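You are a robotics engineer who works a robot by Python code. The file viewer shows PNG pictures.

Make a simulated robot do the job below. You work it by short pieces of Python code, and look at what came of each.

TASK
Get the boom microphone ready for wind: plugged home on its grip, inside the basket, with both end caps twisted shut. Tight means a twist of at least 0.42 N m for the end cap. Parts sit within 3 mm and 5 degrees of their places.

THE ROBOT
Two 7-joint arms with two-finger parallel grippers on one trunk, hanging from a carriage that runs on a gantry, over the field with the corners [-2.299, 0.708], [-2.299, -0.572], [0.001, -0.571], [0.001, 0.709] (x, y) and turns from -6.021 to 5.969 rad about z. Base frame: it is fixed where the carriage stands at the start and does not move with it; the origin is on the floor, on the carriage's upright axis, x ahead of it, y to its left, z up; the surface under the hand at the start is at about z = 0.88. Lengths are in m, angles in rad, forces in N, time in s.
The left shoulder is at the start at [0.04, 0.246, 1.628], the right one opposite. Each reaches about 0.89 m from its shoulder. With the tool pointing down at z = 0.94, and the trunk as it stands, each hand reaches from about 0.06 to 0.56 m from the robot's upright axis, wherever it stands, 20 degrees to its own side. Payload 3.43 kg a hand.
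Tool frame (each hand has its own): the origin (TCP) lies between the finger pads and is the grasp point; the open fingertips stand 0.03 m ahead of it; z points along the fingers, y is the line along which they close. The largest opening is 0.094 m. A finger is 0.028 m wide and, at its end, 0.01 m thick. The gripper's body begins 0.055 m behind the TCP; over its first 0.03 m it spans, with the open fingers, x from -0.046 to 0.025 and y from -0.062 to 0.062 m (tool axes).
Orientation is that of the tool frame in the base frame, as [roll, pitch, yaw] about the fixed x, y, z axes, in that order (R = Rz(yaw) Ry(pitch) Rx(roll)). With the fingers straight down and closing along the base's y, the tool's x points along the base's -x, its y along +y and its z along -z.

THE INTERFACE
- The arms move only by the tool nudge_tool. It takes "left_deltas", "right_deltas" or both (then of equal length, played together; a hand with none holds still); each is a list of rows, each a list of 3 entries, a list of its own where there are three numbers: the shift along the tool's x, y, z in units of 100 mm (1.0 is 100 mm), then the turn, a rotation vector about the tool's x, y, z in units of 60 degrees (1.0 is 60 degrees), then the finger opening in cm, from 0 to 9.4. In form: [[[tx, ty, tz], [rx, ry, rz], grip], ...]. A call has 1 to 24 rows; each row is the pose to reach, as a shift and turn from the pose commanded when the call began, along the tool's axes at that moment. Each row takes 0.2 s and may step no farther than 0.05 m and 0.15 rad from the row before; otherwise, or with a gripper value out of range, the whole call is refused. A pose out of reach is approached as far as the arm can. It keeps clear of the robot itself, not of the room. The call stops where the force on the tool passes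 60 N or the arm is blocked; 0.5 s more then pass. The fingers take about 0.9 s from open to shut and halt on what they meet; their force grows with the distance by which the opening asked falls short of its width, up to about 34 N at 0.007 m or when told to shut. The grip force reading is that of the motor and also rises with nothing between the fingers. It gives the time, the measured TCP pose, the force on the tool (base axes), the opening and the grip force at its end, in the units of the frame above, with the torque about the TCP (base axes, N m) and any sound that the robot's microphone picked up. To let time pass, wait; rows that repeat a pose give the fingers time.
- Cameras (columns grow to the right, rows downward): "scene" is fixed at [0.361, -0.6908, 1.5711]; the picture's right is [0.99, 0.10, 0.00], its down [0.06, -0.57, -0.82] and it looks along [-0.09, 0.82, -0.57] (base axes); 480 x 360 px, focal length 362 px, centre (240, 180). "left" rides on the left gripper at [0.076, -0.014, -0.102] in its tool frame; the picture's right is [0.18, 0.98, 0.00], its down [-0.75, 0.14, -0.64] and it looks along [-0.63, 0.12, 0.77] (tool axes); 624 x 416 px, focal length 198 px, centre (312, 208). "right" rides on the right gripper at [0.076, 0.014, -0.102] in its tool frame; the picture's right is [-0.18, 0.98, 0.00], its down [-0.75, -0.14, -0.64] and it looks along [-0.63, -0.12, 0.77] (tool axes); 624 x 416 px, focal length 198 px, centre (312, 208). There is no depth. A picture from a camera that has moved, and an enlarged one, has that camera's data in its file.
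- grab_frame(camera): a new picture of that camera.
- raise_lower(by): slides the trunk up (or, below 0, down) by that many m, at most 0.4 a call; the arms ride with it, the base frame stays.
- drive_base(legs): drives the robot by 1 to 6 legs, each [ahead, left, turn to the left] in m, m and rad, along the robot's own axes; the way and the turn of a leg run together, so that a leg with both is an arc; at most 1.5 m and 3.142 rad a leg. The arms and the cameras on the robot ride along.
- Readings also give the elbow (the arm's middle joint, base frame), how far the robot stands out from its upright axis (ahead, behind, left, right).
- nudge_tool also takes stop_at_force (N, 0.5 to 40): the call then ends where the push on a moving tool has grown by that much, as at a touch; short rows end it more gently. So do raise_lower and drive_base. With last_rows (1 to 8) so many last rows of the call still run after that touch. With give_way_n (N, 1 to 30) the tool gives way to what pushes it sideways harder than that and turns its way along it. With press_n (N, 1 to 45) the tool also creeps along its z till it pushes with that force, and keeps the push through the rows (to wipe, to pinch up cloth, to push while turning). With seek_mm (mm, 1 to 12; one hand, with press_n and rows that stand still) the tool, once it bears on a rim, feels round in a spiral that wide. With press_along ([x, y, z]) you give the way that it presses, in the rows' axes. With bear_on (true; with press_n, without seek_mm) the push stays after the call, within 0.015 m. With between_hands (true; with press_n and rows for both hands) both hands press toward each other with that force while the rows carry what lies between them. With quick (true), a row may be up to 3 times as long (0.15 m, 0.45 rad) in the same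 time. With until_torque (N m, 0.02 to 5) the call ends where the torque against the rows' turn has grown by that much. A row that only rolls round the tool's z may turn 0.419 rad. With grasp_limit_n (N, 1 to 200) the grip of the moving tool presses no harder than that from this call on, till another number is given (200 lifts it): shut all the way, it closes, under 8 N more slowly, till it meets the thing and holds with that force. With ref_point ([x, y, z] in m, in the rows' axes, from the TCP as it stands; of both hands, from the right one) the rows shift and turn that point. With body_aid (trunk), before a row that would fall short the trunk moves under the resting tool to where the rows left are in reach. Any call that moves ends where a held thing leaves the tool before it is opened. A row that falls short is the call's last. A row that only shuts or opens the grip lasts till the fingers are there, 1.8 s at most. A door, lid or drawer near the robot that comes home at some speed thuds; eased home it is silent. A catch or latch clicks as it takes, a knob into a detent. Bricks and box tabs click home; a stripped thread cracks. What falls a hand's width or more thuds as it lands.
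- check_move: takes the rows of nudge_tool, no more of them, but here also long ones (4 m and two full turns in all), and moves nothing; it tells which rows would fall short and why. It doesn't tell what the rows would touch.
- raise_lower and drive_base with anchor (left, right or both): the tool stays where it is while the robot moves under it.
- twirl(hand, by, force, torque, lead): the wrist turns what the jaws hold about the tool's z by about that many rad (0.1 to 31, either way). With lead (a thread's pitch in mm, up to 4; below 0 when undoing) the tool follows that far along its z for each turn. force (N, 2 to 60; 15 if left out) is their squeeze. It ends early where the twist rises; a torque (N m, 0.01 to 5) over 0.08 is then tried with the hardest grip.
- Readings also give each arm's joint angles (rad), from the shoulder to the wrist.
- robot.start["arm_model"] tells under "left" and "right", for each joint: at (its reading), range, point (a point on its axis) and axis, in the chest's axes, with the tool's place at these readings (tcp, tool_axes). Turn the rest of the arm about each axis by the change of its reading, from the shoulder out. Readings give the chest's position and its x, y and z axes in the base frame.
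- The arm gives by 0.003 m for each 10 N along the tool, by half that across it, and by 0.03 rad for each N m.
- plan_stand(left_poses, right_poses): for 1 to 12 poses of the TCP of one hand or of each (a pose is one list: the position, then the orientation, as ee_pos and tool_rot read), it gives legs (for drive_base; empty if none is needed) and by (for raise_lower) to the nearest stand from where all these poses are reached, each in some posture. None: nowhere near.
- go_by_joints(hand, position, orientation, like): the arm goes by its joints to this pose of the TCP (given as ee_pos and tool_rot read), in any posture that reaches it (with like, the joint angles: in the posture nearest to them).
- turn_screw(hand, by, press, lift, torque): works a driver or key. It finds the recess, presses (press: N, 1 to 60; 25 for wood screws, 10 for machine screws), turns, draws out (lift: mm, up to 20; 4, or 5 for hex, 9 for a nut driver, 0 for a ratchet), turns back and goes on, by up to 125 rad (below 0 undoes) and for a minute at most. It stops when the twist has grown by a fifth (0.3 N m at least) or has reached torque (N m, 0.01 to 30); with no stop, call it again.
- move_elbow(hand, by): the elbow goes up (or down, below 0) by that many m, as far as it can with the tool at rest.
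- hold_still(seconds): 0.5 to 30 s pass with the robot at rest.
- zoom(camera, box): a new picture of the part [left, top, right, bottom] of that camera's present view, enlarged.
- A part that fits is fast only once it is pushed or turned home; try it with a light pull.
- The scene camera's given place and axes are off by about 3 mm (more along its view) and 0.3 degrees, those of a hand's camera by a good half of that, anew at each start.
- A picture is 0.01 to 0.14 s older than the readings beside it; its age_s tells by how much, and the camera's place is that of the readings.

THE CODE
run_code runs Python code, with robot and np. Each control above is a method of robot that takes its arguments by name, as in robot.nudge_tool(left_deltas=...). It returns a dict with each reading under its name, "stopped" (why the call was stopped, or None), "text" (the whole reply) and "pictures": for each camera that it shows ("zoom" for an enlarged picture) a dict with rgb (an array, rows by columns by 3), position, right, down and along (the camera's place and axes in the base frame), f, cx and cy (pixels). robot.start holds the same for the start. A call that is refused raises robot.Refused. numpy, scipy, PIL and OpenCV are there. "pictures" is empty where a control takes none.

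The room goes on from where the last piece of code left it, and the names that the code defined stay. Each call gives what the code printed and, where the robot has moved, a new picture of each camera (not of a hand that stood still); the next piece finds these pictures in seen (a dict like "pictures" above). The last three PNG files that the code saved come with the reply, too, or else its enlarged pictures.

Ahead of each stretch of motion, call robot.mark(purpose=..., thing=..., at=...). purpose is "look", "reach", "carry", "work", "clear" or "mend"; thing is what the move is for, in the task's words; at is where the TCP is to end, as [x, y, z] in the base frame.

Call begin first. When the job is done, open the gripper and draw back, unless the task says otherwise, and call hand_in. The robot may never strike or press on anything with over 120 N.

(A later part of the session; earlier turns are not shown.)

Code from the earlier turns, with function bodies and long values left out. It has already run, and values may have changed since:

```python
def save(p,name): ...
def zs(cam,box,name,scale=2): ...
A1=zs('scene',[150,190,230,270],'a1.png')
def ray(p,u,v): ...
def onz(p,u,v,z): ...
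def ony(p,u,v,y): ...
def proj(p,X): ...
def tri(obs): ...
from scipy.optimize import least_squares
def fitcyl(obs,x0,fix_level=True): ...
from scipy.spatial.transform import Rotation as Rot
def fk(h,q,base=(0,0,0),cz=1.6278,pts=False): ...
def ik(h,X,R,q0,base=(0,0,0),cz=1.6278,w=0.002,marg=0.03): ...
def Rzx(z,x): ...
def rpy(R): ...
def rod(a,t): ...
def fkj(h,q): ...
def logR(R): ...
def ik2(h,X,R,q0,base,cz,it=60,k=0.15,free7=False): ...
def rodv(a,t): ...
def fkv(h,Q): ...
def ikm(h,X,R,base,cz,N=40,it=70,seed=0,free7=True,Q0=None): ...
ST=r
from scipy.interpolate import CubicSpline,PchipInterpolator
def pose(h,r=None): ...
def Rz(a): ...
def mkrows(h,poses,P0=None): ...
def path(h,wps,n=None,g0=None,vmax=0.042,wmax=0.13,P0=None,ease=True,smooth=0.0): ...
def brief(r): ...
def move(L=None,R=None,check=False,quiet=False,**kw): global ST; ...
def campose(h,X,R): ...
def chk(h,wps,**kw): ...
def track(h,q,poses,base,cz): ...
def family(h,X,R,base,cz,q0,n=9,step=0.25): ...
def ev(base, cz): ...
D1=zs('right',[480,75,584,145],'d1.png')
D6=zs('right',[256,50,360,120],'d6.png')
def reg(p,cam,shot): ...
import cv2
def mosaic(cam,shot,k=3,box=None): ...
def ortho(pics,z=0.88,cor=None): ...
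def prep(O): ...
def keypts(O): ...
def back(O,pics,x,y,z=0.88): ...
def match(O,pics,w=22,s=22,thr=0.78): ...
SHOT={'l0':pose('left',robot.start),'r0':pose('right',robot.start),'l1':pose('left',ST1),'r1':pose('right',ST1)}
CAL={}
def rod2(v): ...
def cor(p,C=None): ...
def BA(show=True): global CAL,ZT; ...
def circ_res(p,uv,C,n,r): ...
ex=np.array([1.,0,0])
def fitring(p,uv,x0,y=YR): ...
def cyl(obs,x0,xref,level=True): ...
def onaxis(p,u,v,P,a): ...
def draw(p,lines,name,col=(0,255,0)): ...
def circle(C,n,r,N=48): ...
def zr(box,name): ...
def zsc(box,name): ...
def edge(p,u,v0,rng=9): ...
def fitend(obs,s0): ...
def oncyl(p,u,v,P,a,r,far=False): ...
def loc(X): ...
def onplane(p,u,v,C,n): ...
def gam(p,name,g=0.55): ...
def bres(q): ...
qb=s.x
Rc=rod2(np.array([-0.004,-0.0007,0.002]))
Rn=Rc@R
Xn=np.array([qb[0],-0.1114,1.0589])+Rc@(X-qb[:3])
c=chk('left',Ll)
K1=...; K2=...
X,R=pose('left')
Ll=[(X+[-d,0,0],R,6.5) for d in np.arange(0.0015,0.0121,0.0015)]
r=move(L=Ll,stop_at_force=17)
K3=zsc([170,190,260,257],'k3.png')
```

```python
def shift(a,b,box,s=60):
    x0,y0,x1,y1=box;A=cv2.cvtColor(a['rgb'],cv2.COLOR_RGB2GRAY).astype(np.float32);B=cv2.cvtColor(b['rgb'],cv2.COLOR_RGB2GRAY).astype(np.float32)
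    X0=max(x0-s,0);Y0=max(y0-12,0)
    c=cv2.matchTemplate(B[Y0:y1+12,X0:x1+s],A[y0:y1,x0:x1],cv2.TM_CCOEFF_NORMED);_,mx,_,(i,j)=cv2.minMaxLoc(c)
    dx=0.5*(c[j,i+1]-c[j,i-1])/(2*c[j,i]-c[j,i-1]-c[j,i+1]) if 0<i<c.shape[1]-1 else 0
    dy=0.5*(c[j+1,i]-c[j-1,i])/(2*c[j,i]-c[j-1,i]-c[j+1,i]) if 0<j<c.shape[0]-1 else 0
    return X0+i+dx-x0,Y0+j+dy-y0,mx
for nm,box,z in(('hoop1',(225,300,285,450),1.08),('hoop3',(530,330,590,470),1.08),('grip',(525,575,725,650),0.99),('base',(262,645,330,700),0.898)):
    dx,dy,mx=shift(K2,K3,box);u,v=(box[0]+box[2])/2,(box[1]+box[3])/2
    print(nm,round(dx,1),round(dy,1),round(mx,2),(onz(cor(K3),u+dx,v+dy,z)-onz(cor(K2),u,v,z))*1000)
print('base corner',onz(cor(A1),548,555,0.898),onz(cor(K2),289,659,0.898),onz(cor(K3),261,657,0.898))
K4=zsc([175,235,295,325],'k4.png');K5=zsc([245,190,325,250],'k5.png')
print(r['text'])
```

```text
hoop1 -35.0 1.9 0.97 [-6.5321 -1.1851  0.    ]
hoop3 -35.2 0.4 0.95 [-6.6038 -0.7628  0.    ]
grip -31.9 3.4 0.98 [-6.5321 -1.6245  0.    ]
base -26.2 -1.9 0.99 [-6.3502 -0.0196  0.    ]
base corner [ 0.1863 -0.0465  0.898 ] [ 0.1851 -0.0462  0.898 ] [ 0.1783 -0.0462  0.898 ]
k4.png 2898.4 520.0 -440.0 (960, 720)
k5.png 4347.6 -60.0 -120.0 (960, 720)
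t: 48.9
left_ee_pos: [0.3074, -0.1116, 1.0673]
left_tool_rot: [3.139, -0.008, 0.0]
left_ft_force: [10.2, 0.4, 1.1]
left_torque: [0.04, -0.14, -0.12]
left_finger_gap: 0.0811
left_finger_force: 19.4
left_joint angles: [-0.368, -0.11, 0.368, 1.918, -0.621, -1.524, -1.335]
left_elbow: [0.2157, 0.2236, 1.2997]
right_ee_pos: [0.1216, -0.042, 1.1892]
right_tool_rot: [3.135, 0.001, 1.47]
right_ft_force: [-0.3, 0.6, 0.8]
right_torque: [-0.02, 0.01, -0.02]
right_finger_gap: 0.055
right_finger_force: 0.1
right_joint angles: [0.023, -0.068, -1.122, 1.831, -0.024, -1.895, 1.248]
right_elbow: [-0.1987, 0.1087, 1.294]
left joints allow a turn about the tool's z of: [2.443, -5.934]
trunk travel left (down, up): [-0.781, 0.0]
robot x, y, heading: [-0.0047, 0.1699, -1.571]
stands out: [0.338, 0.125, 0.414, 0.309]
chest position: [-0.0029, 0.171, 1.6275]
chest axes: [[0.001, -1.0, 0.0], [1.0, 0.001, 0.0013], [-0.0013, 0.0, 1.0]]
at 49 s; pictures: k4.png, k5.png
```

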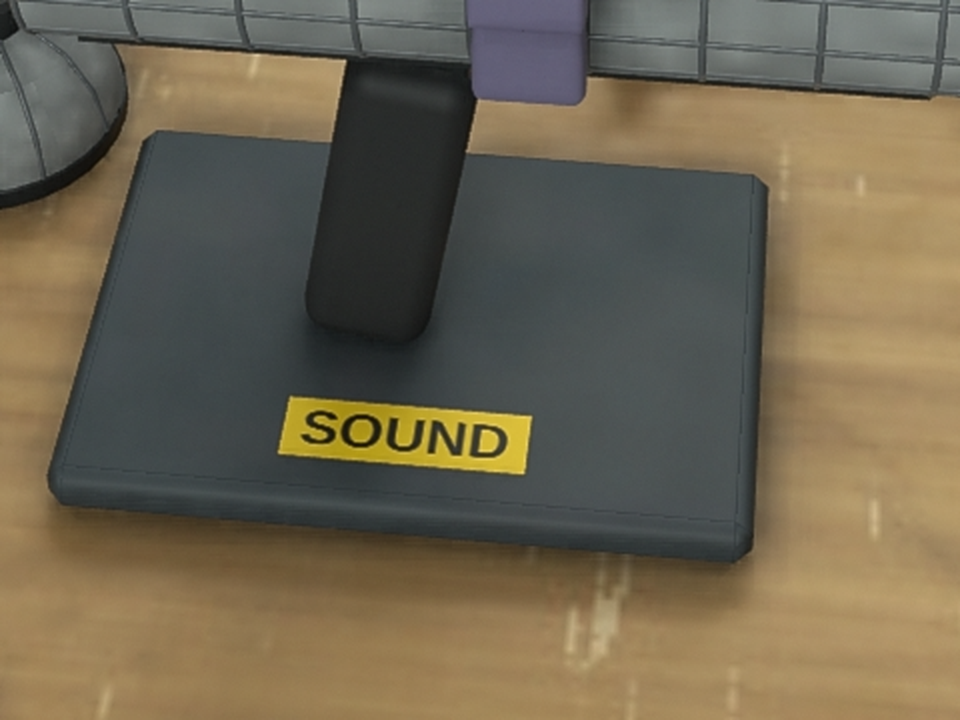

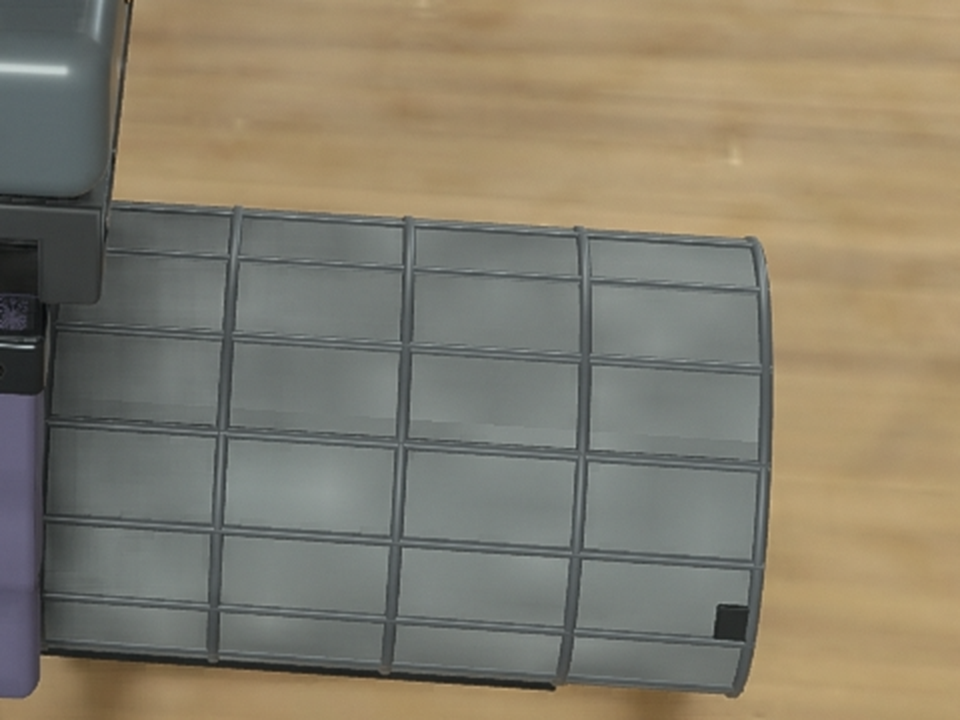

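```python
SHOT['r3']=pose('right');MR3=mosaic('right','r3',3,[100,0,624,200]);match(ortho(MR3),MR3,s=34)
SHOT['l6']=pose('left');ML6=mosaic('left','l6',3,[0,0,624,280]);match(ortho(ML6),ML6,s=34);BA(show=False)
ez=np.array([0,0,1.])
def fitc(obs,x0,fixz=None):
    f=lambda q:sum([circ_res(p,uv,np.array([q[0],q[1],q[2] if fixz is None else fixz]),ez,q[3]) for p,uv in obs],[])
    s=least_squares(f,x0);return s.x,round(np.abs(s.fun).max()*1000,2)
print('cap1 knob top',fitc([(D6,[(508,520),(540,428),(622,392),(705,430),(737,520),(705,610),(622,650),(540,612)]),(A1,[(262,390),(280,360),(320,349),(358,360),(374,385),(355,412),(315,423),(278,414)])],[0.12,-0.04,0.94,0.015]))
print('cap2 knob top',fitc([(A1,[(506,70),(522,48),(555,39),(590,48),(605,68),(590,88),(555,97),(522,90)])],[0.16,0.11,0.94,0.015],fixz=0.941))
print('cap1 rim',fitc([(D6,[(323,425),(345,290),(440,152),(622,75),(800,148),(900,285),(928,425)])],[0.12,-0.04,0.89,0.04],fixz=0.89))
print('cap1 rim bottom',fitc([(A1,[(186,570),(215,610),(260,633),(320,642),(390,630),(445,598),(480,555)])],[0.12,-0.04,0.89,0.04],fixz=ZT))
print('cap2 rim bottom',fitc([(A1,[(432,228),(450,258),(478,277),(625,280),(665,260),(695,228)])],[0.16,0.11,0.89,0.04],fixz=ZT))
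M1=zsc([150,220,198,268],'m1.png');M2=reg(zs('left',[105,150,209,220],'m2.png'),'left','l6');M3=reg(zs('right',[256,50,360,120],'m3.png'),'right','r3')
```

```text
matches 38 [-1.0823  9.6905]
matches 12 [-2.0988 12.6869]
table z 0.8823670259012583 median mm 0.08435164131036324 90% 0.1946832497798146
scene [ 0.3 -4.9  0.2  1.3  1.5  3.7]
left [-0.2  1.3  2.8 -1.4  0.4  1.4]
right [-0.   1.3  1.4 -0.5  0.4  0.4]
l0 [-0.2  0.9  0.1  0.3  0.2  0.3]
r0 [ 0.3 -0.9 -0.1 -1.2 -0.1 -0.7]
l1 [-1.3 -0.1 -0.1 -0.4 -0.1  0.2]
r1 [ 0.5  0.6 -0.4  0.2 -0.4  0.6]
l2 [-0.1  1.6 -0.5  0.9 -0.4 -0. ]
l3 [ 0.2 -0.7  0.1 -0.6  0.3 -0.2]
l4 [-0.4 -1.1  0.  -0.9  0.1  0.9]
r2 [ 0.2 -0.   0.3  0.1 -1.4 -0.1]
l5 [-0. -0. -0.  0.  0. -0.]
r3 [ 0.1 -0.6  0.2 -0.4  0.4  0.2]
l6 [ 0.7  0.1  0.1  0.7  0.3 -1. ]
cap1 knob top (array([ 0.119 , -0.0282,  0.9396,  0.0153]), np.float64(1.09))
cap2 knob top (array([0.158 , 0.1218, 0.9697, 0.0154]), np.float64(0.81))
cap1 rim (array([ 0.1187, -0.0284, -0.0097,  0.0445]), np.float64(0.35))
cap1 rim bottom (array([ 0.1188, -0.0273,  0.89  ,  0.0444]), np.float64(0.51))
cap2 rim bottom (array([0.1571, 0.1256, 0.89  , 0.0451]), np.float64(0.17))
m1.png 5434.4 1470.0 -600.0 (960, 720)
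m2.png 2352.2 2466.2 689.4 (1248, 832)
m3.png 2352.2 671.6 1878.0 (1248, 832)
at 49 s; pictures: m1.png, m2.png, m3.png
```

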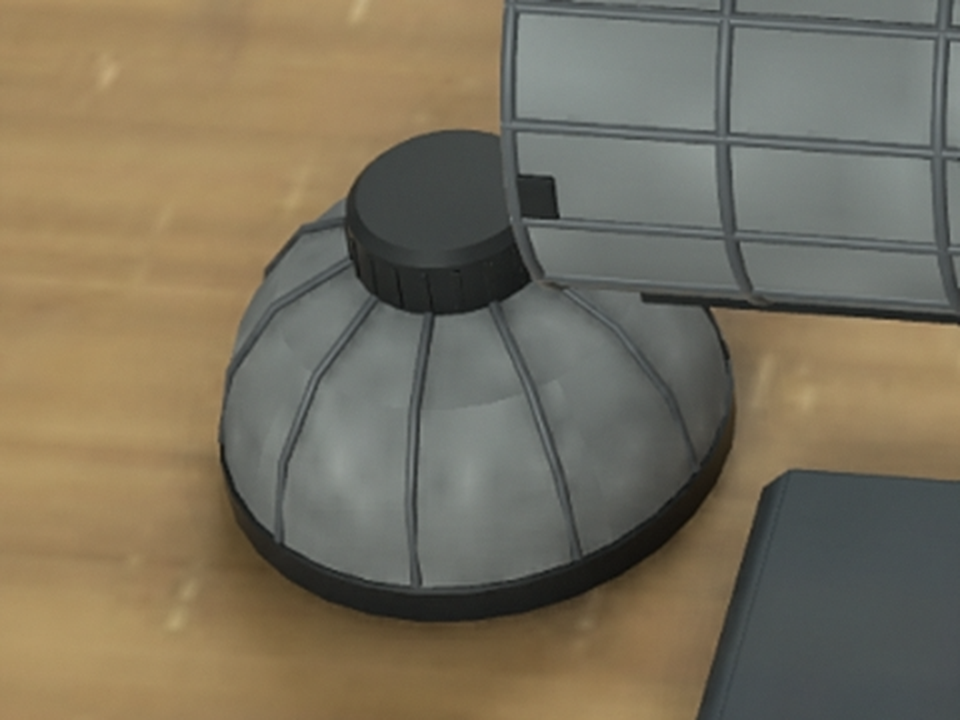

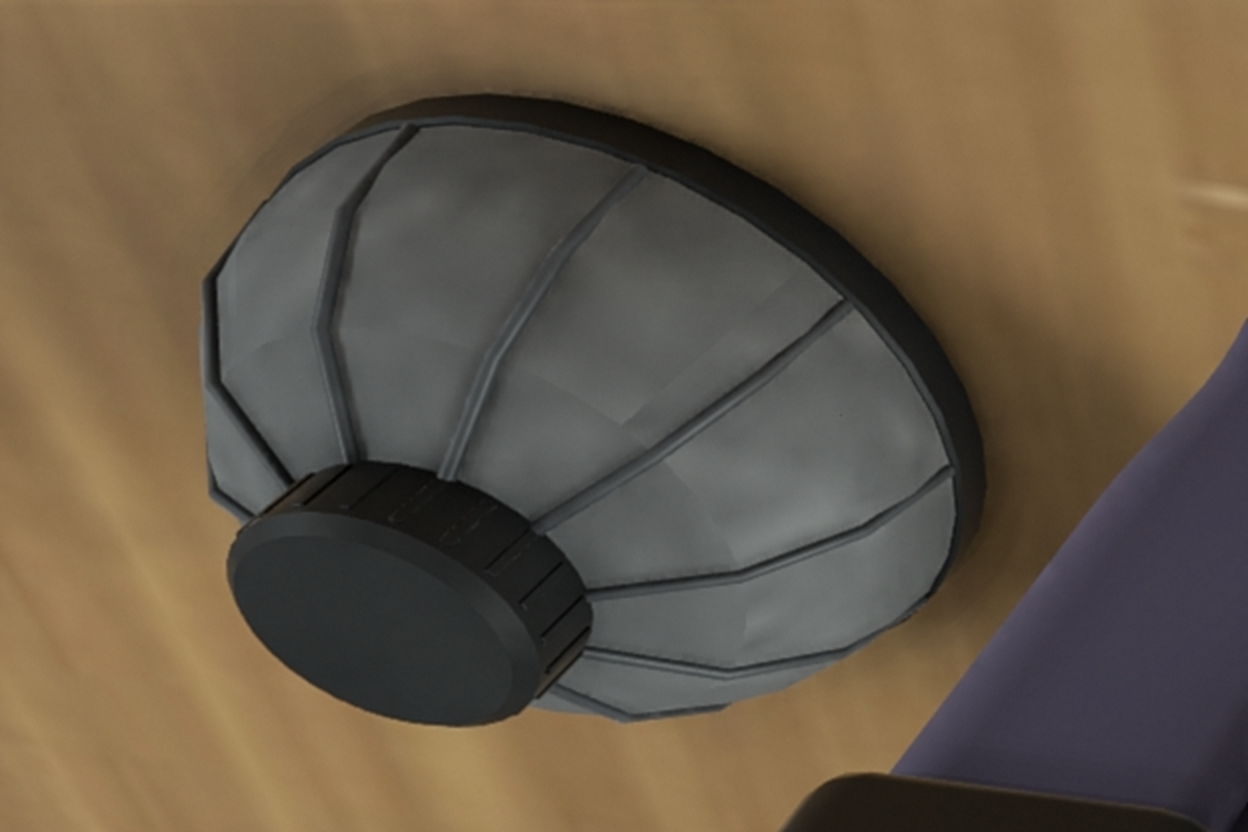

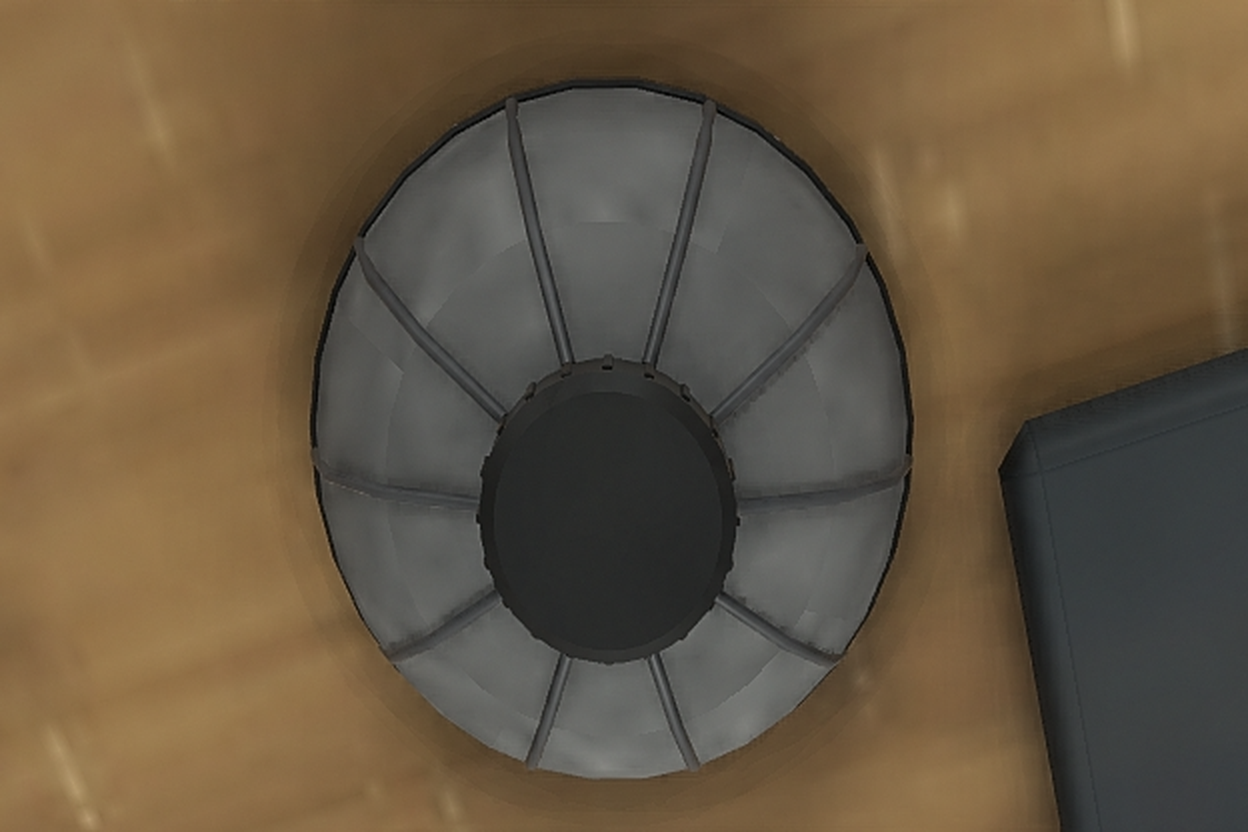

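```python
print('knob bottom',ony(cor(M1),430,313,-0.045),ony(cor(M1),428,267,-0.045),'rim top',ony(cor(M1),418,590,-0.0725),ony(cor(M1),425,620,-0.0725))
print('cap2',fitc([(M2,[(234,580),(260,541),(330,534),(420,566),(490,620),(514,680),(490,716),(440,722),(340,694),(262,636)]),(A1,[(506,70),(522,48),(555,39),(590,48),(605,68),(590,88),(555,97),(522,90)])],[0.16,0.12,0.94,0.015]))
print('cap2 rim',fitc([(M2,[(400,106),(490,94),(620,115),(760,178),(880,272),(965,400),(986,485)]),(A1,[(432,228),(450,258),(478,277),(625,280),(665,260),(695,228)])],[0.16,0.12,0.94,0.045],fixz=ZT))
Xc1=np.array([0.119,-0.028,0.9588]);Rc1=Rzx([0,0,-1],[np.cos(2.6),np.sin(2.6),0])
bs=(-0.004,0.1694,-1.5705)
desc=path('right',[([0.112,-0.028,1.06],Rzx([0,0,-1],[np.cos(2.1),np.sin(2.1),0]),4.8),(Xc1+[0,0,0.02],Rc1,4.6),(Xc1,Rc1,4.6)],g0=5.5)
t=track('right',ST['right_joint angles'],desc,bs,1.628)
for a in t:print(a[0].round(2),round(a[1],4))
def carry(Xc,Rc,axis_pitch,roll_tot,Cend,n):
    # rim centre path with pitch and roll spread along the way
    out=[];C0=Xc+Rc@[0,0,0.0765]
    key=PchipInterpolator([0,0.2,0.55,0.82,1],[C0,C0+[-0.012,-0.003,0.035],[0.105,-0.075,1.0],[0.135,Cend[1]+0.003,Cend[2]-0.008],Cend])
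    w=np.ones(n);w[0]=0.6;w[-1]=0.4;w[-2]=0.8
    for s in np.cumsum(w)/w.sum():
        f=np.clip((s-0.04)/0.96,0,1)
        R=rod([0,1,0],-np.pi/2*f)@Rc@Rz(roll_tot*f);out.append((key(min(s,1))-R@[0,0,0.0765],R,0))
    return out
cr=carry(Xc1,Rc1,None,-1.6,np.array([0.160,-0.1114,1.0585]),20)
t2=track('right',t[-1][0],cr,bs,1.628)
for a,p in list(zip(t2,cr))[::2]+[(t2[-1],cr[-1])]:print(a[0].round(2),round(a[1],4),p[0],p[1][:,0].round(2))
```

```text
knob bottom [ 0.119  -0.045   0.9278] [ 0.1198 -0.045   0.9385] rim top [ 0.1199 -0.0725  0.8905] [ 0.1202 -0.0725  0.8832]
cap2 (array([0.1578, 0.1225, 0.9404, 0.0151]), np.float64(0.74))
cap2 rim (array([0.1573, 0.1236, 1.9021, 0.0441]), np.float64(0.9))
[ 0.01 -0.06 -1.12  1.8  -0.05 -1.86  1.21] 0.0
[-0.   -0.04 -1.11  1.76 -0.09 -1.78  1.12] 0.0
[-0.01 -0.02 -1.11  1.7  -0.14 -1.72  1.04] 0.0
[-0.01 -0.02 -1.11  1.64 -0.19 -1.65  0.96] 0.0
[ 0.   -0.01 -1.11  1.57 -0.24 -1.58  0.89] 0.0
[ 0.02 -0.01 -1.12  1.5  -0.29 -1.52  0.83] 0.0
[ 0.05 -0.02 -1.13  1.43 -0.34 -1.46  0.76] 0.0
[ 0.08 -0.03 -1.16  1.35 -0.38 -1.41  0.7 ] 0.0
[ 0.12 -0.05 -1.2   1.26 -0.42 -1.33  0.64] 0.0
[ 0.16 -0.07 -1.24  1.17 -0.42 -1.26  0.61] 0.0
[ 0.17 -0.08 -1.26  1.1  -0.4  -1.2   0.6 ] 0.0
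[ 0.17 -0.07 -1.25  1.13 -0.41 -1.22  0.6 ] 0.0 [ 0.1164 -0.0281  0.9638] [-0.86  0.52  0.  ]
[ 0.15  0.09 -1.22  1.34 -0.52 -1.1   0.53] 0.0 [ 0.0968 -0.0296  0.981 ] [-0.92  0.37 -0.15]
[ 0.17  0.23 -1.24  1.49 -0.57 -0.92  0.43] 0.0 [ 0.0814 -0.0332  0.999 ] [-0.93  0.2  -0.32]
[ 0.22  0.36 -1.26  1.59 -0.56 -0.7   0.3 ] 0.0 [ 0.0684 -0.0451  1.019 ] [-0.87  0.02 -0.49]
[ 0.25  0.46 -1.27  1.64 -0.53 -0.47  0.13] 0.0 [ 0.0569 -0.0616  1.0382] [-0.77 -0.15 -0.62]
[ 0.28  0.53 -1.28  1.64 -0.48 -0.23 -0.06] 0.0 [ 0.0473 -0.0768  1.053 ] [-0.62 -0.33 -0.71]
[ 0.3   0.55 -1.29  1.58 -0.43  0.01 -0.25] 0.0 [ 0.0482 -0.0927  1.0661] [-0.45 -0.49 -0.75]
[ 0.32  0.51 -1.31  1.48 -0.38  0.25 -0.44] 0.0 [ 0.0577 -0.106   1.0735] [-0.28 -0.63 -0.72]
[ 0.33  0.45 -1.35  1.32 -0.31  0.51 -0.64] 0.0 [ 0.0681 -0.11    1.0691] [-0.12 -0.76 -0.64]
[ 0.34  0.34 -1.4   1.11 -0.24  0.76 -0.8 ] 0.0 [ 0.0804 -0.1113  1.061 ] [-0.02 -0.85 -0.52]
[ 0.34  0.31 -1.41  1.06 -0.22  0.82 -0.83] 0.0 [ 0.0835 -0.1114  1.0585] [-0.   -0.87 -0.49]
at 49 s; pictures: none, as the robot has not moved
```

```python
def Ryaw(a):return Rzx([0,0,-1],[np.cos(a),np.sin(a),0])
Xc1=np.array([0.119,-0.028,0.9590]);Rc1=Ryaw(2.95)
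desc=path('right',[([0.108,-0.025,1.08],Ryaw(2.2),4.8),([0.117,-0.028,0.995],Rc1,4.6),(Xc1+[0,0,0.012],Rc1,4.6)],g0=5.5)
X,R=pose('left');n=len(desc)
Ll=[(X+[0.0022*min(1,(i+1)/3),0,0],R,6.5) for i in range(n)]
c=robot.check_move(right_deltas=mkrows('right',desc));print(n,c['text'].split('\n')[0])
if 'short' not in c['text']:
    robot.mark(purpose='reach',thing='rear end cap',at=Xc1.tolist())
    r=move(L=Ll,R=desc)
    SHOT['r4']=pose('right')
    N1=zsc([140,205,220,265],'n1.png');N2=reg(zs('right',[222,90,402,210],'n2.png'),'right','r4')
```

```text
14 every row is in reach
left [0.3074, -0.1117, 1.0672] [3.139, -0.007, 0.0] F [5.8, 0.8, 2.2] T [0.07, -0.02, 0.02] gap 0.0808 19.8 q [-0.365, -0.112, 0.372, 1.918, -0.623, -1.525, -1.337]
right [0.1176, -0.0287, 0.9723] [-3.136, 0.0, 2.952] F [0.6, -0.5, 0.6] T [0.03, 0.0, 0.02] gap 0.0464 0.1 q [0.19, -0.063, -1.264, 1.154, -0.497, -1.234, 0.354]
t 52.6 stopped None chest [-0.0032, 0.1711, 1.6275] {"left joints allow a turn about the tool's z of": [2.443, -5.934], "right joints allow a turn about the tool's z of": [1.92, -3.491]}

n1.png 4347.6 1200.0 -300.0 (960, 720)
n2.png 1372.0 624.0 818.2 (1248, 832)
at 53 s; pictures: scene, right, n1.png, n2.png
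```

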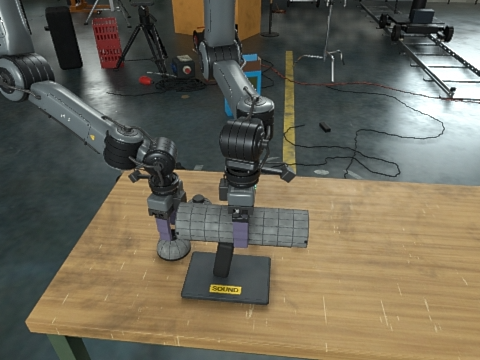

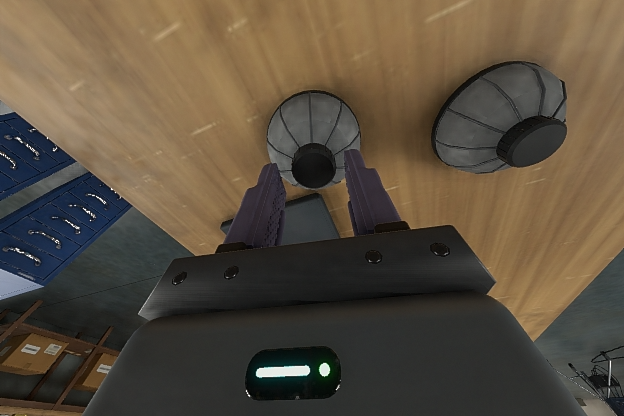

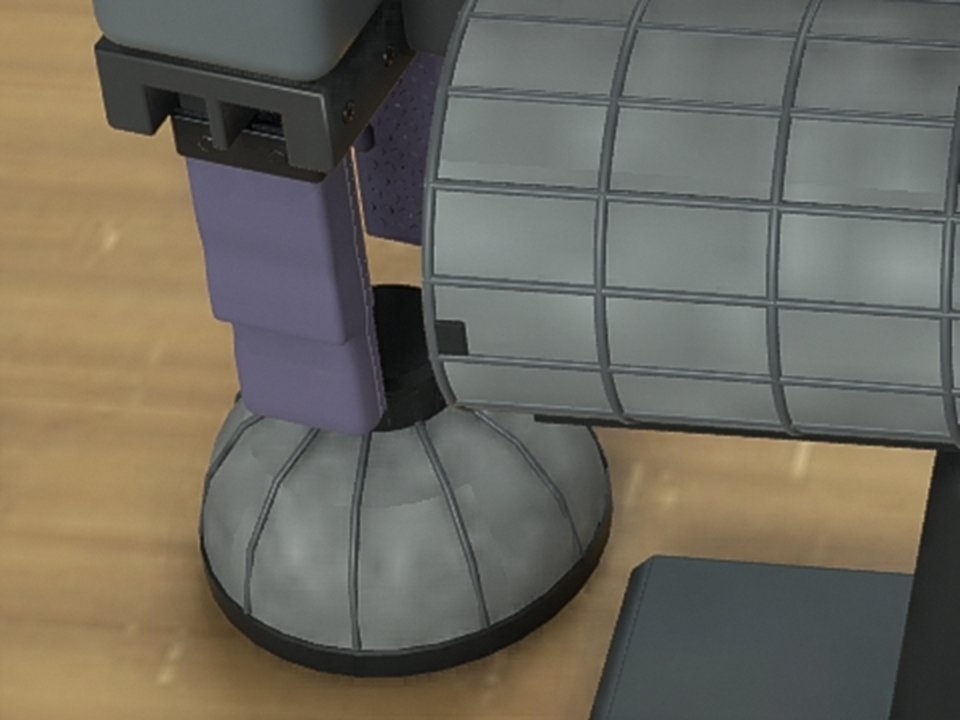

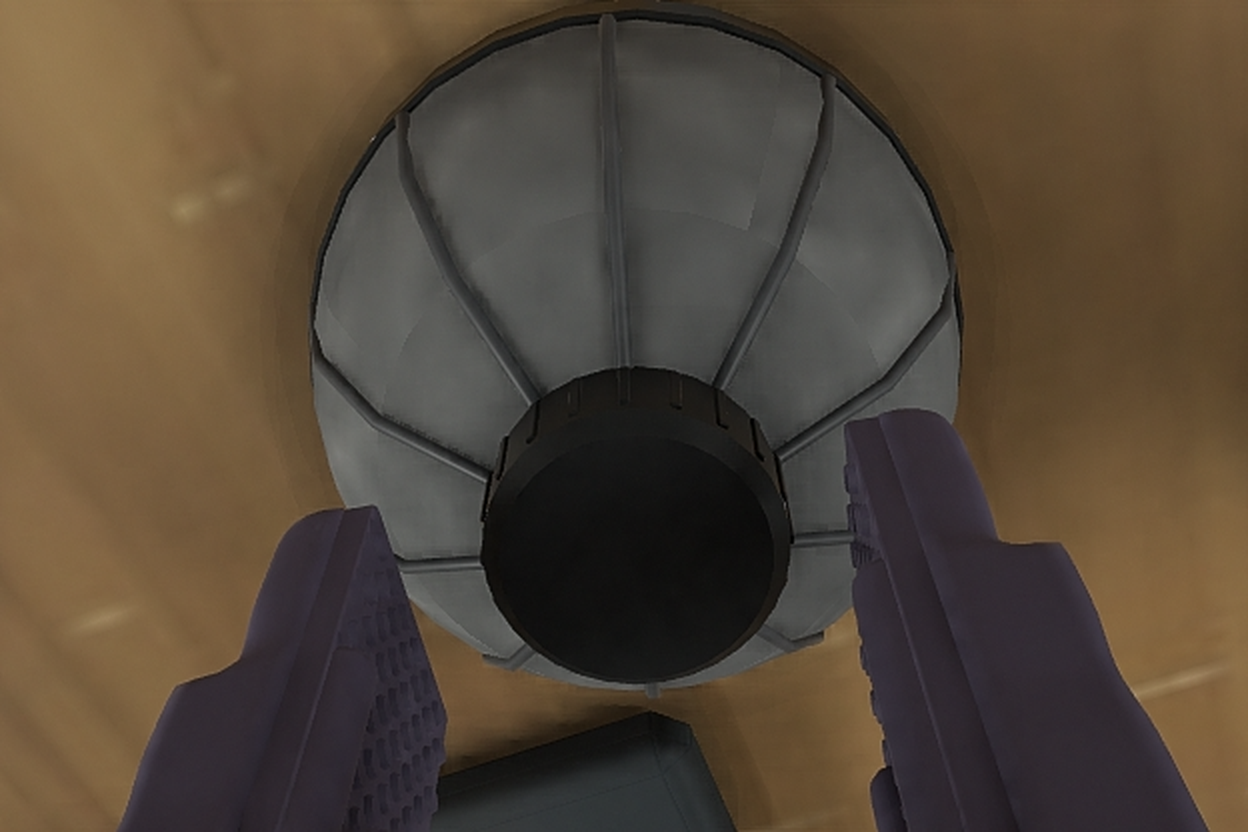

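```python
MR4=mosaic('right','r4',2,[0,0,624,330]);match(ortho(MR4),MR4,s=34);BA(show=False)
def tool(shot):
    X,R=SHOT[shot];e=CAL.get(shot,np.zeros(6));return X+e[:3],rod2(e[3:])@R
Xt,Rt=tool('r4');print('tool',Xt,rpy(Rt))
k=fitc([(N2,[(497,565),(520,495),(570,452),(635,435),(700,448),(750,490),(773,550),(755,620),(700,668),(640,683),(570,668),(520,625)])],[0.12,-0.03,0.94,0.015],fixz=0.9398);print(k)
print('knob in tool',Rt.T@(np.array([k[0][0],k[0][1],0.9398])-Xt))
for u,v,yy in((376,507,-0.0232),(847,423,0.0232)):
    print('tip',Rt.T@(onplane(N2,u,v,Xt+Rt@[0,0,0.03],Rt[:,2])-Xt),Rt.T@(onplane(N2,u,v,Xt+Rt@[0,yy,0],Rt[:,1])-Xt))
print('tip scene',Rt.T@(onplane(N1,310,426,Xt+Rt@[0,-0.0332,0],Rt[:,1])-Xt),Rt.T@(onplane(N1,395,241,Xt+Rt@[0,0.0232,0],Rt[:,1])-Xt))
N3=reg(zs('right',[420,50,600,170],'n3.png'),'right','r4')
```

```text
matches 16 [-3.5569  5.1781]
table z 0.8821007733437253 median mm 0.08527174504687603 90% 0.19278188982617098
scene [ 0.6 -4.7 -0.7  1.3  1.   3.4]
left [-0.1  1.3  2.8 -1.5  0.9  0.9]
right [-0.1  1.8  1.7 -0.4  0.6 -0.1]
l0 [-0.3  0.9  0.1  0.2  0.3  0.2]
r0 [ 0.1 -0.9 -0.  -1.1  0.1 -0.7]
l1 [-1.4 -0.3  0.  -0.3 -0.1  0.1]
r1 [ 0.5  0.6 -0.4  0.2 -0.4  0.6]
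l2 [-0.   1.6 -0.6  0.9 -0.5 -0.1]
l3 [ 0.2 -0.8  0.2 -0.6  0.2 -0.2]
l4 [-0.4 -0.9 -0.1 -0.7  0.1  0.8]
r2 [ 0.2  0.   0.4  0.1 -1.4 -0.1]
l5 [-0.  0.  0.  0. -0.  0.]
r3 [ 0.  -0.5  0.3 -0.3  0.4  0.3]
l6 [ 0.6  0.   0.2  0.5  0.3 -1.1]
r4 [ 0.5  0.1 -0.2 -0.2 -0.1 -0. ]
tool [ 0.1181 -0.0286  0.9721] [-3.135784352764001, 0.0001675170381998381, 2.951962109077144]
(array([ 0.1188, -0.029 ,  0.94  ,  0.0151]), np.float64(0.2))
knob in tool [-0.0008  0.      0.0323]
tip [ 0.0125 -0.0252  0.03  ] [ 0.0157 -0.0232  0.0232]
tip [0.0126 0.0239 0.03  ] [0.0163 0.0232 0.0221]
tip scene [-0.0008 -0.0332  0.0284] [0.0067 0.0232 0.0277]
n3.png 1372.0 -748.8 1095.4 (1248, 832)
at 53 s; pictures: n3.png
```

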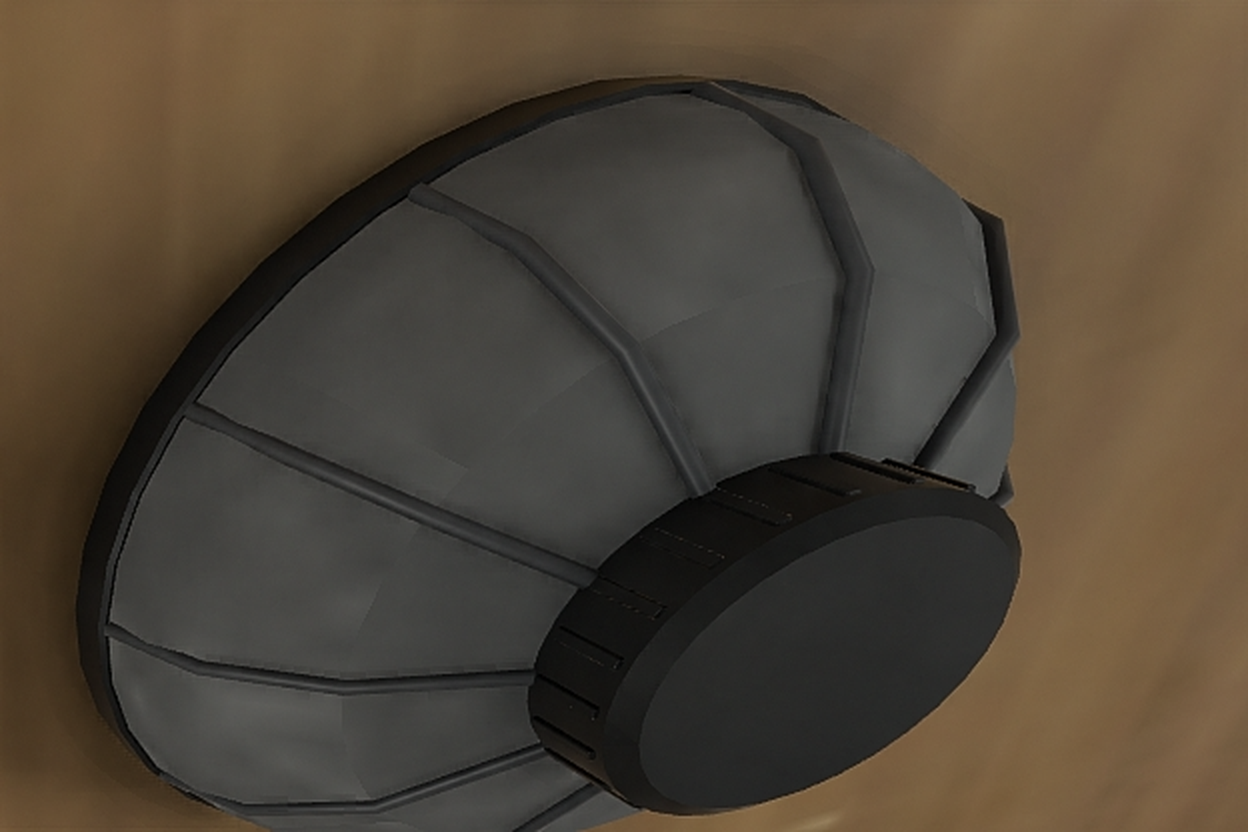

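```python
X,R=pose('right');Rn=Ryaw(2.952);Xn=X+R@[-0.0008,0.0004,0.0142]
Rr_=[(X+(Xn-X)*f,Rn,4.4) for f in(0.5,0.85,1)]+[(Xn,Rn,4.4),(Xn,Rn,0)]
robot.mark(purpose='reach',thing='rear end cap',at=Xn.tolist())
r=move(R=Rr_,grasp_limit_n=200)
SHOT['r5']=pose('right')
N4=zsc([140,205,220,265],'n4.png');N5=reg(zs('right',[222,80,402,200],'n5.png'),'right','r5')
```

```text
left [0.3074, -0.1117, 1.0671] [3.139, -0.007, 0.0] F [6.6, 0.9, 1.2] T [0.11, 0.09, 0.06] gap 0.0808 20.0 q [-0.365, -0.113, 0.372, 1.918, -0.623, -1.525, -1.337]
right [0.1188, -0.0269, 0.9574] [3.135, 0.003, 2.954] F [1.0, 0.5, 0.6] T [0.0, 0.01, 0.02] gap 0.0327 34.1 q [0.201, -0.08, -1.278, 1.087, -0.476, -1.183, 0.34]
t 54.4 stopped None chest [-0.0032, 0.1711, 1.6275] {'left_mean force': [6.22, 1.32, 1.47], 'right_mean force': [0.13, 0.0, 0.1], "right joints allow a turn about the tool's z of": [1.571, -2.967]}

n4.png 4347.6 1200.0 -300.0 (960, 720)
n5.png 1372.0 624.0 887.4 (1248, 832)
at 54 s; pictures: scene, right, n4.png, n5.png
```

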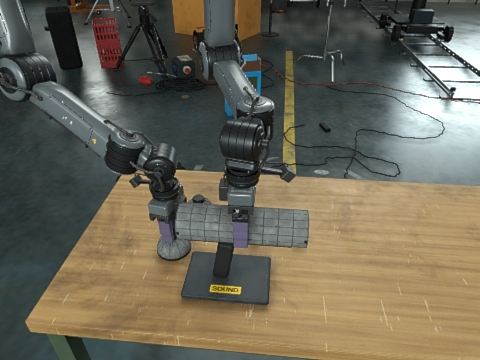

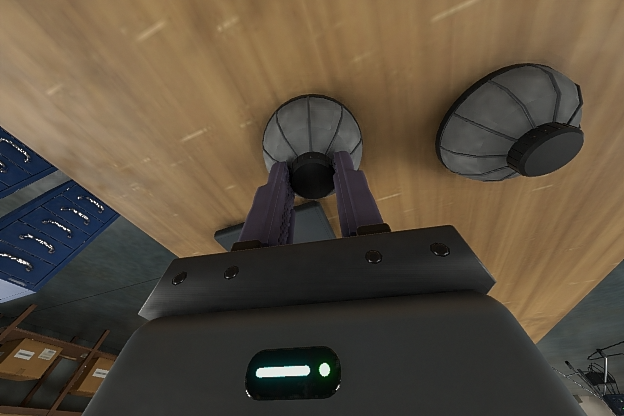

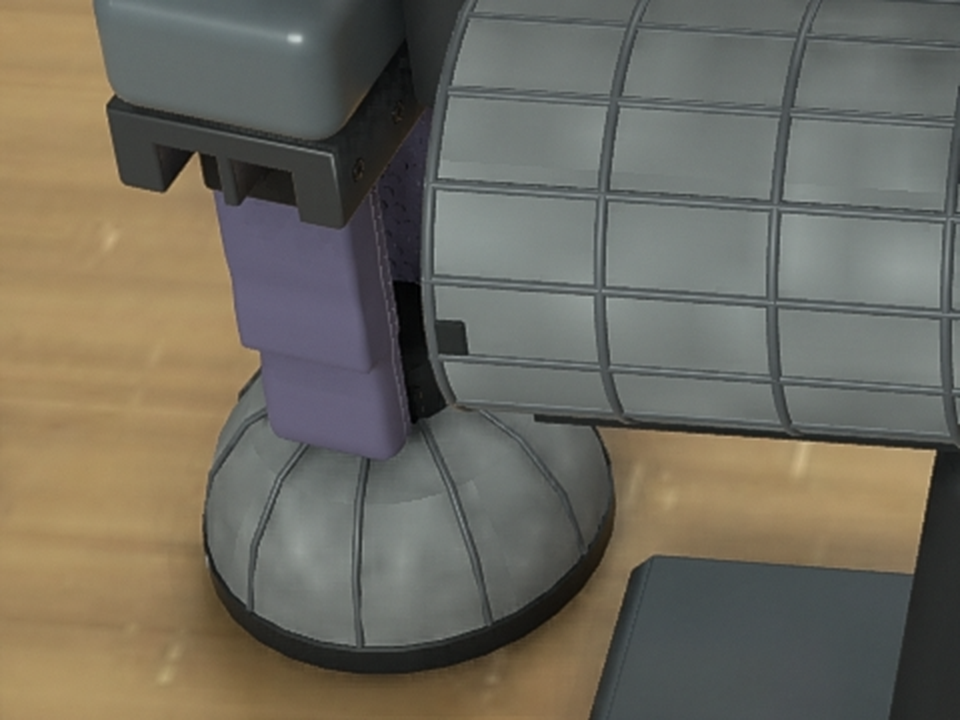

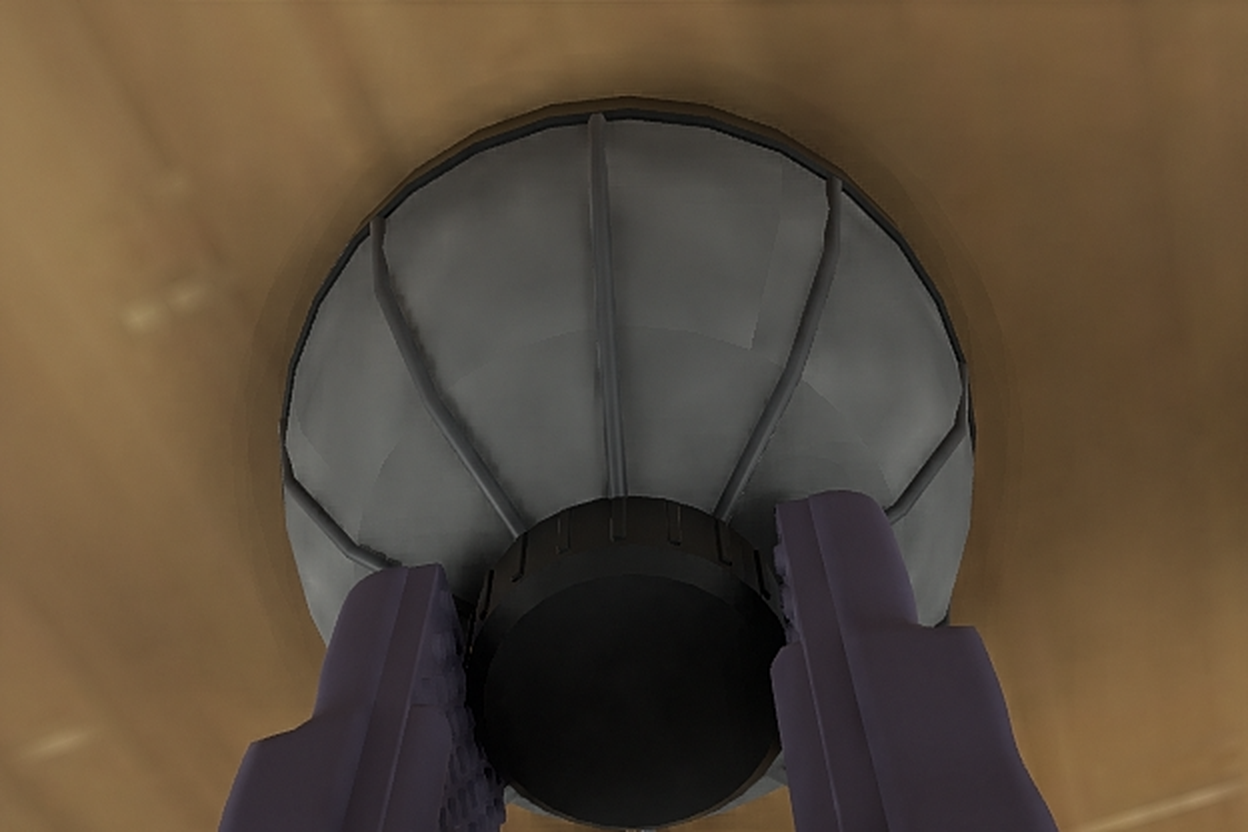

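```python
from scipy.ndimage import map_coordinates
def ribobs(p,q,hoops=range(0,10),w=0.003,ks=range(-6,7)):
    "find rib/hoop centre lines near the model; returns list of (s,angle,kind,u,v)"
    pc=cor(p);g=cv2.GaussianBlur(p['rgb'].astype(np.float32),(0,0),0.8);lum=g.mean(2);H,W=lum.shape;out=[]
    Rq=rod2(q[3:6])
    def M(s,a):return q[:3]+np.stack([s+0*a,0.0394*np.sin(a)+0*s,0.0394*np.cos(a)+0*s],-1)@Rq.T
    t=np.linspace(-1,1,41)
    cand=[((i+f)*0.0299,np.radians(24*k),'r') for i in range(9) for f in(0.3,0.7) for k in ks if i in hoops]+[(i*0.0299,np.radians(24*(k+0.5)),'h') for i in range(1,9) for k in ks if i in hoops]
    for s_,a,kind in cand:
        X=M(np.array(s_),np.array(a));n=Rq@[0,np.sin(a),np.cos(a)];d=pc['position']-X;d/=np.linalg.norm(d)
        if n@d<0.45 or (X-pc['position'])@pc['along']<0.01:continue
        L=M(s_+t*w,a+0*t) if kind=='h' else M(s_+0*t,a+t*w/0.0394)
        uv=proj(pc,L)
        if uv.min()<3 or uv[:,0].max()>W-3 or uv[:,1].max()>H-3:continue
        v=map_coordinates(lum,[uv[:,1]-.5,uv[:,0]-.5],order=1);c=g[int(uv[2,1]),int(uv[2,0])]
        if c.max()-c.min()>0.13*c.mean()+3 or c.mean()<45:continue
        e0,e1=v[:5].mean(),v[-5:].mean()
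        if abs(e0-e1)>0.15*e0:continue
        dk=np.linspace(e0,e1,41)-v
        if dk.max()<0.13*e0:continue
        wt=np.clip(dk-0.3*dk.max(),0,0.3*dk.max());i=(wt*np.arange(41)).sum()/wt.sum()
        out.append((p,s_,a,kind,np.interp(i,range(41),uv[:,0]),np.interp(i,range(41),uv[:,1])))
    return out
def ribres(q,ob,camf=None):
    Rq=rod2(q[3:6]);r=[];cache={}
    for p,s_,a,kind,u,v in ob:
        if id(p) not in cache:cache[id(p)]=camf(p) if camf else cor(p)
        X=q[:3]+Rq@[s_,0.0394*np.sin(a),0.0394*np.cos(a)];tg=Rq@([1,0,0] if kind=='r' else [0,np.cos(a),-np.sin(a)])
        o,d=ray(cache[id(p)],u,v);n=np.cross(d,tg);r.append((X-o)@n/np.linalg.norm(n))
    return np.array(r)
def fitbasket(pics,q0,prior=None):
    q=np.array(q0,float)
    for w in(0.0045,0.003):
        ob=sum([ribobs(p,q,w=w) for p in pics],[])
        s=least_squares(lambda x:np.r_[ribres(x,ob)/0.0002,(x-q0)/np.array(prior or [.005]*3+[.02]*3)],q,loss='soft_l1');q=s.x
    r=ribres(q,ob);print('n',{k:sum(o[0]['shot']==k for o in ob) for k in set(p['shot'] for p in pics)},'med mm',np.median(np.abs(r))*1000,q);return q
SA=zsc([168,190,248,250],'tmp.png');SB=zsc([240,195,320,255],'tmp.png')
q0=np.array([0.173,-0.1114,1.0585,0,0,0])
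fitbasket([K3,K5]+MR3,q0);fitbasket([K3,K5]+MR3+ML6,q0);fitbasket([K3,K5],q0)
qB=fitbasket([SA,SB]+MR3+ML6,q0)
print('ring z now',fitring(D1,[(490,630),(520,530),(590,466),(645,456),(700,470),(740,520),(752,580),(730,660),(680,725),(605,746),(540,725),(503,680)],[0.36,1.058,0.013],y=-0.1115))
draw(SA,[circle(qB[:3],rod2(qB[3:])@ex,0.0402)],'sa.png')
```

```text
tmp.png 4347.6 864.0 -120.0 (960, 720)
tmp.png 4347.6 0.0 -180.0 (960, 720)
n {'r3': 72, 's': 123} med mm 0.1355479391141527 [ 0.1732 -0.1122  1.0576 -0.0046 -0.0033 -0.0029]
n {'r3': 72, 's': 124, 'l6': 27} med mm 0.14943318934137473 [ 0.1732 -0.1122  1.0576 -0.004  -0.0036 -0.0031]
n {'s': 125} med mm 0.17234777926246495 [ 0.1733 -0.1116  1.0571 -0.0034 -0.0056 -0.0056]
n {'r3': 73, 's': 117, 'l6': 26} med mm 0.14470835135074836 [ 0.1728 -0.1118  1.0578  0.0031 -0.0024 -0.0038]
ring z now (array([0.3614, 1.059 , 0.0133]), np.float64(0.38463725478810223))
at 54 s; pictures: tmp.png, sa.png
```

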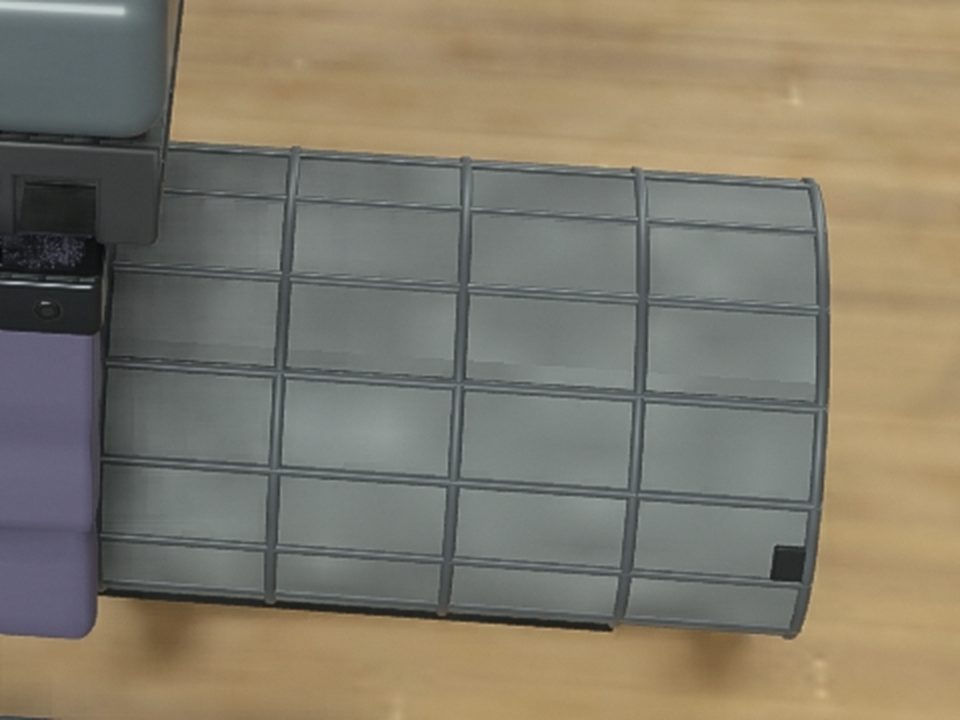

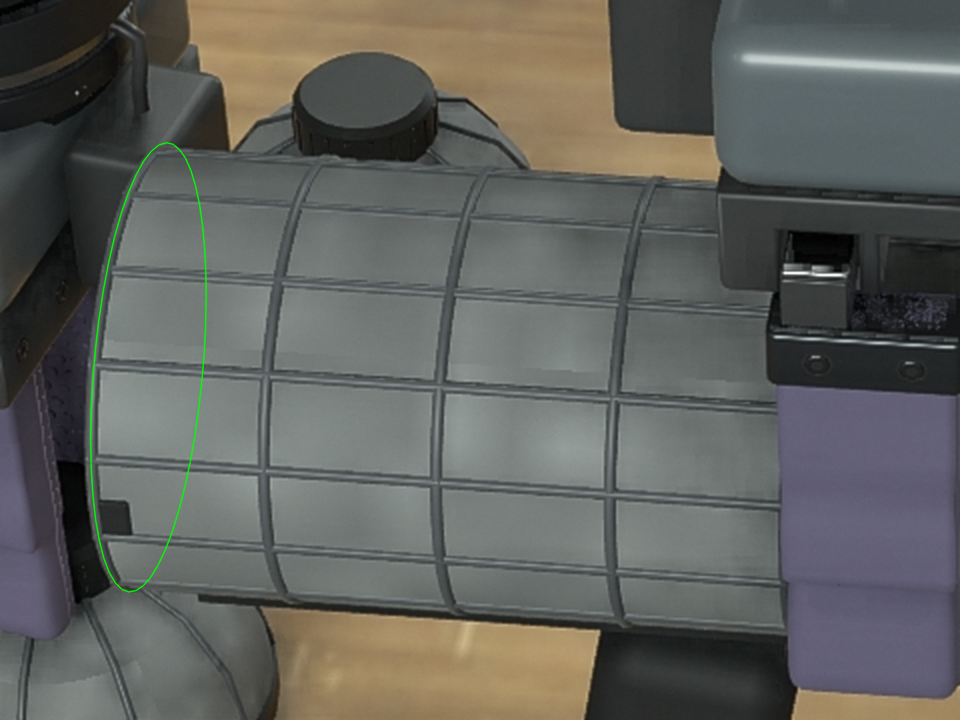

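```python
Xc,Rc=pose('right');HC=0.0753
def carry(Xc,Rc,roll_tot,Cend,n):
    out=[];C0=Xc+Rc@[0,0,HC]
    key=PchipInterpolator([0,0.2,0.55,0.82,1],[C0,C0+[-0.012,0.0,0.035],[0.103,-0.07,1.0],[0.135,Cend[1]+0.003,Cend[2]-0.008],Cend])
    w=np.ones(n);w[0]=0.7;w[-1]=0.45;w[-2]=0.85
    aB=rod2(qB[3:])@ex;Rend=rod([0,1,0],-np.pi/2)@Rc;fix=np.cross(Rend[:,2],aB)
    for s in np.cumsum(w)/w.sum():
        f=np.clip((s-0.02)/0.98,0,1)
        R=rod2(fix*f)@rod([0,1,0],-np.pi/2*f)@Rc@Rz(roll_tot*f);out.append((key(min(s,1))-R@[0,0,HC],R,0))
    return out
cr=carry(Xc,Rc,-2.7,np.array([0.163,-0.1119,1.0577]),24)
t2=track('right',ST['right_joint angles'],cr,bs,1.628);print(t2[-1][0])
pp=[(Xc,Rc,0)]+cr;print(max(Rot.from_matrix(a[1].T@b[1]).magnitude() for a,b in zip(pp,pp[1:])))
c=chk('right',cr)
Xe,Re,_=cr[-1]
chk('right',cr[3::4]+[(Xe+[0.017,0,0],Re@Rz(a),0) for a in np.arange(0,5.1,0.5)])
# clearance of the hand's box corners and the cap from the basket
def clear(poses,pts):
    m=9
    for X,R,g in poses:
        W=X+pts@R.T;dx=np.maximum(0.172-W[:,0],0);dr=np.maximum(np.hypot(W[:,1]+0.112,W[:,2]-1.058)-0.041,0);m=min(m,np.hypot(dx,dr).min())
    return m
body=np.array([[x,y,z] for x,ys in((0.025,0.062),(-0.02,0.062),(-0.05,0.03)) for y in np.linspace(-ys,ys,7) for z in(-0.055,-0.085,-0.12)]+[[0.11,y,-0.11] for y in(-0.01,0.035)])
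print('body',clear(cr,body),'cap',clear(cr,circle([0,0,HC],[0,0,1],0.045)))
```

```text
[ 0.4736  0.2923 -1.7904  1.0322  0.3154  0.813  -1.8706]
0.13883425060923427
   every row is in reach
   every row is in reach
body 0.01570298667077977 cap 0.009732599513134575
at 54 s; pictures: scene
```

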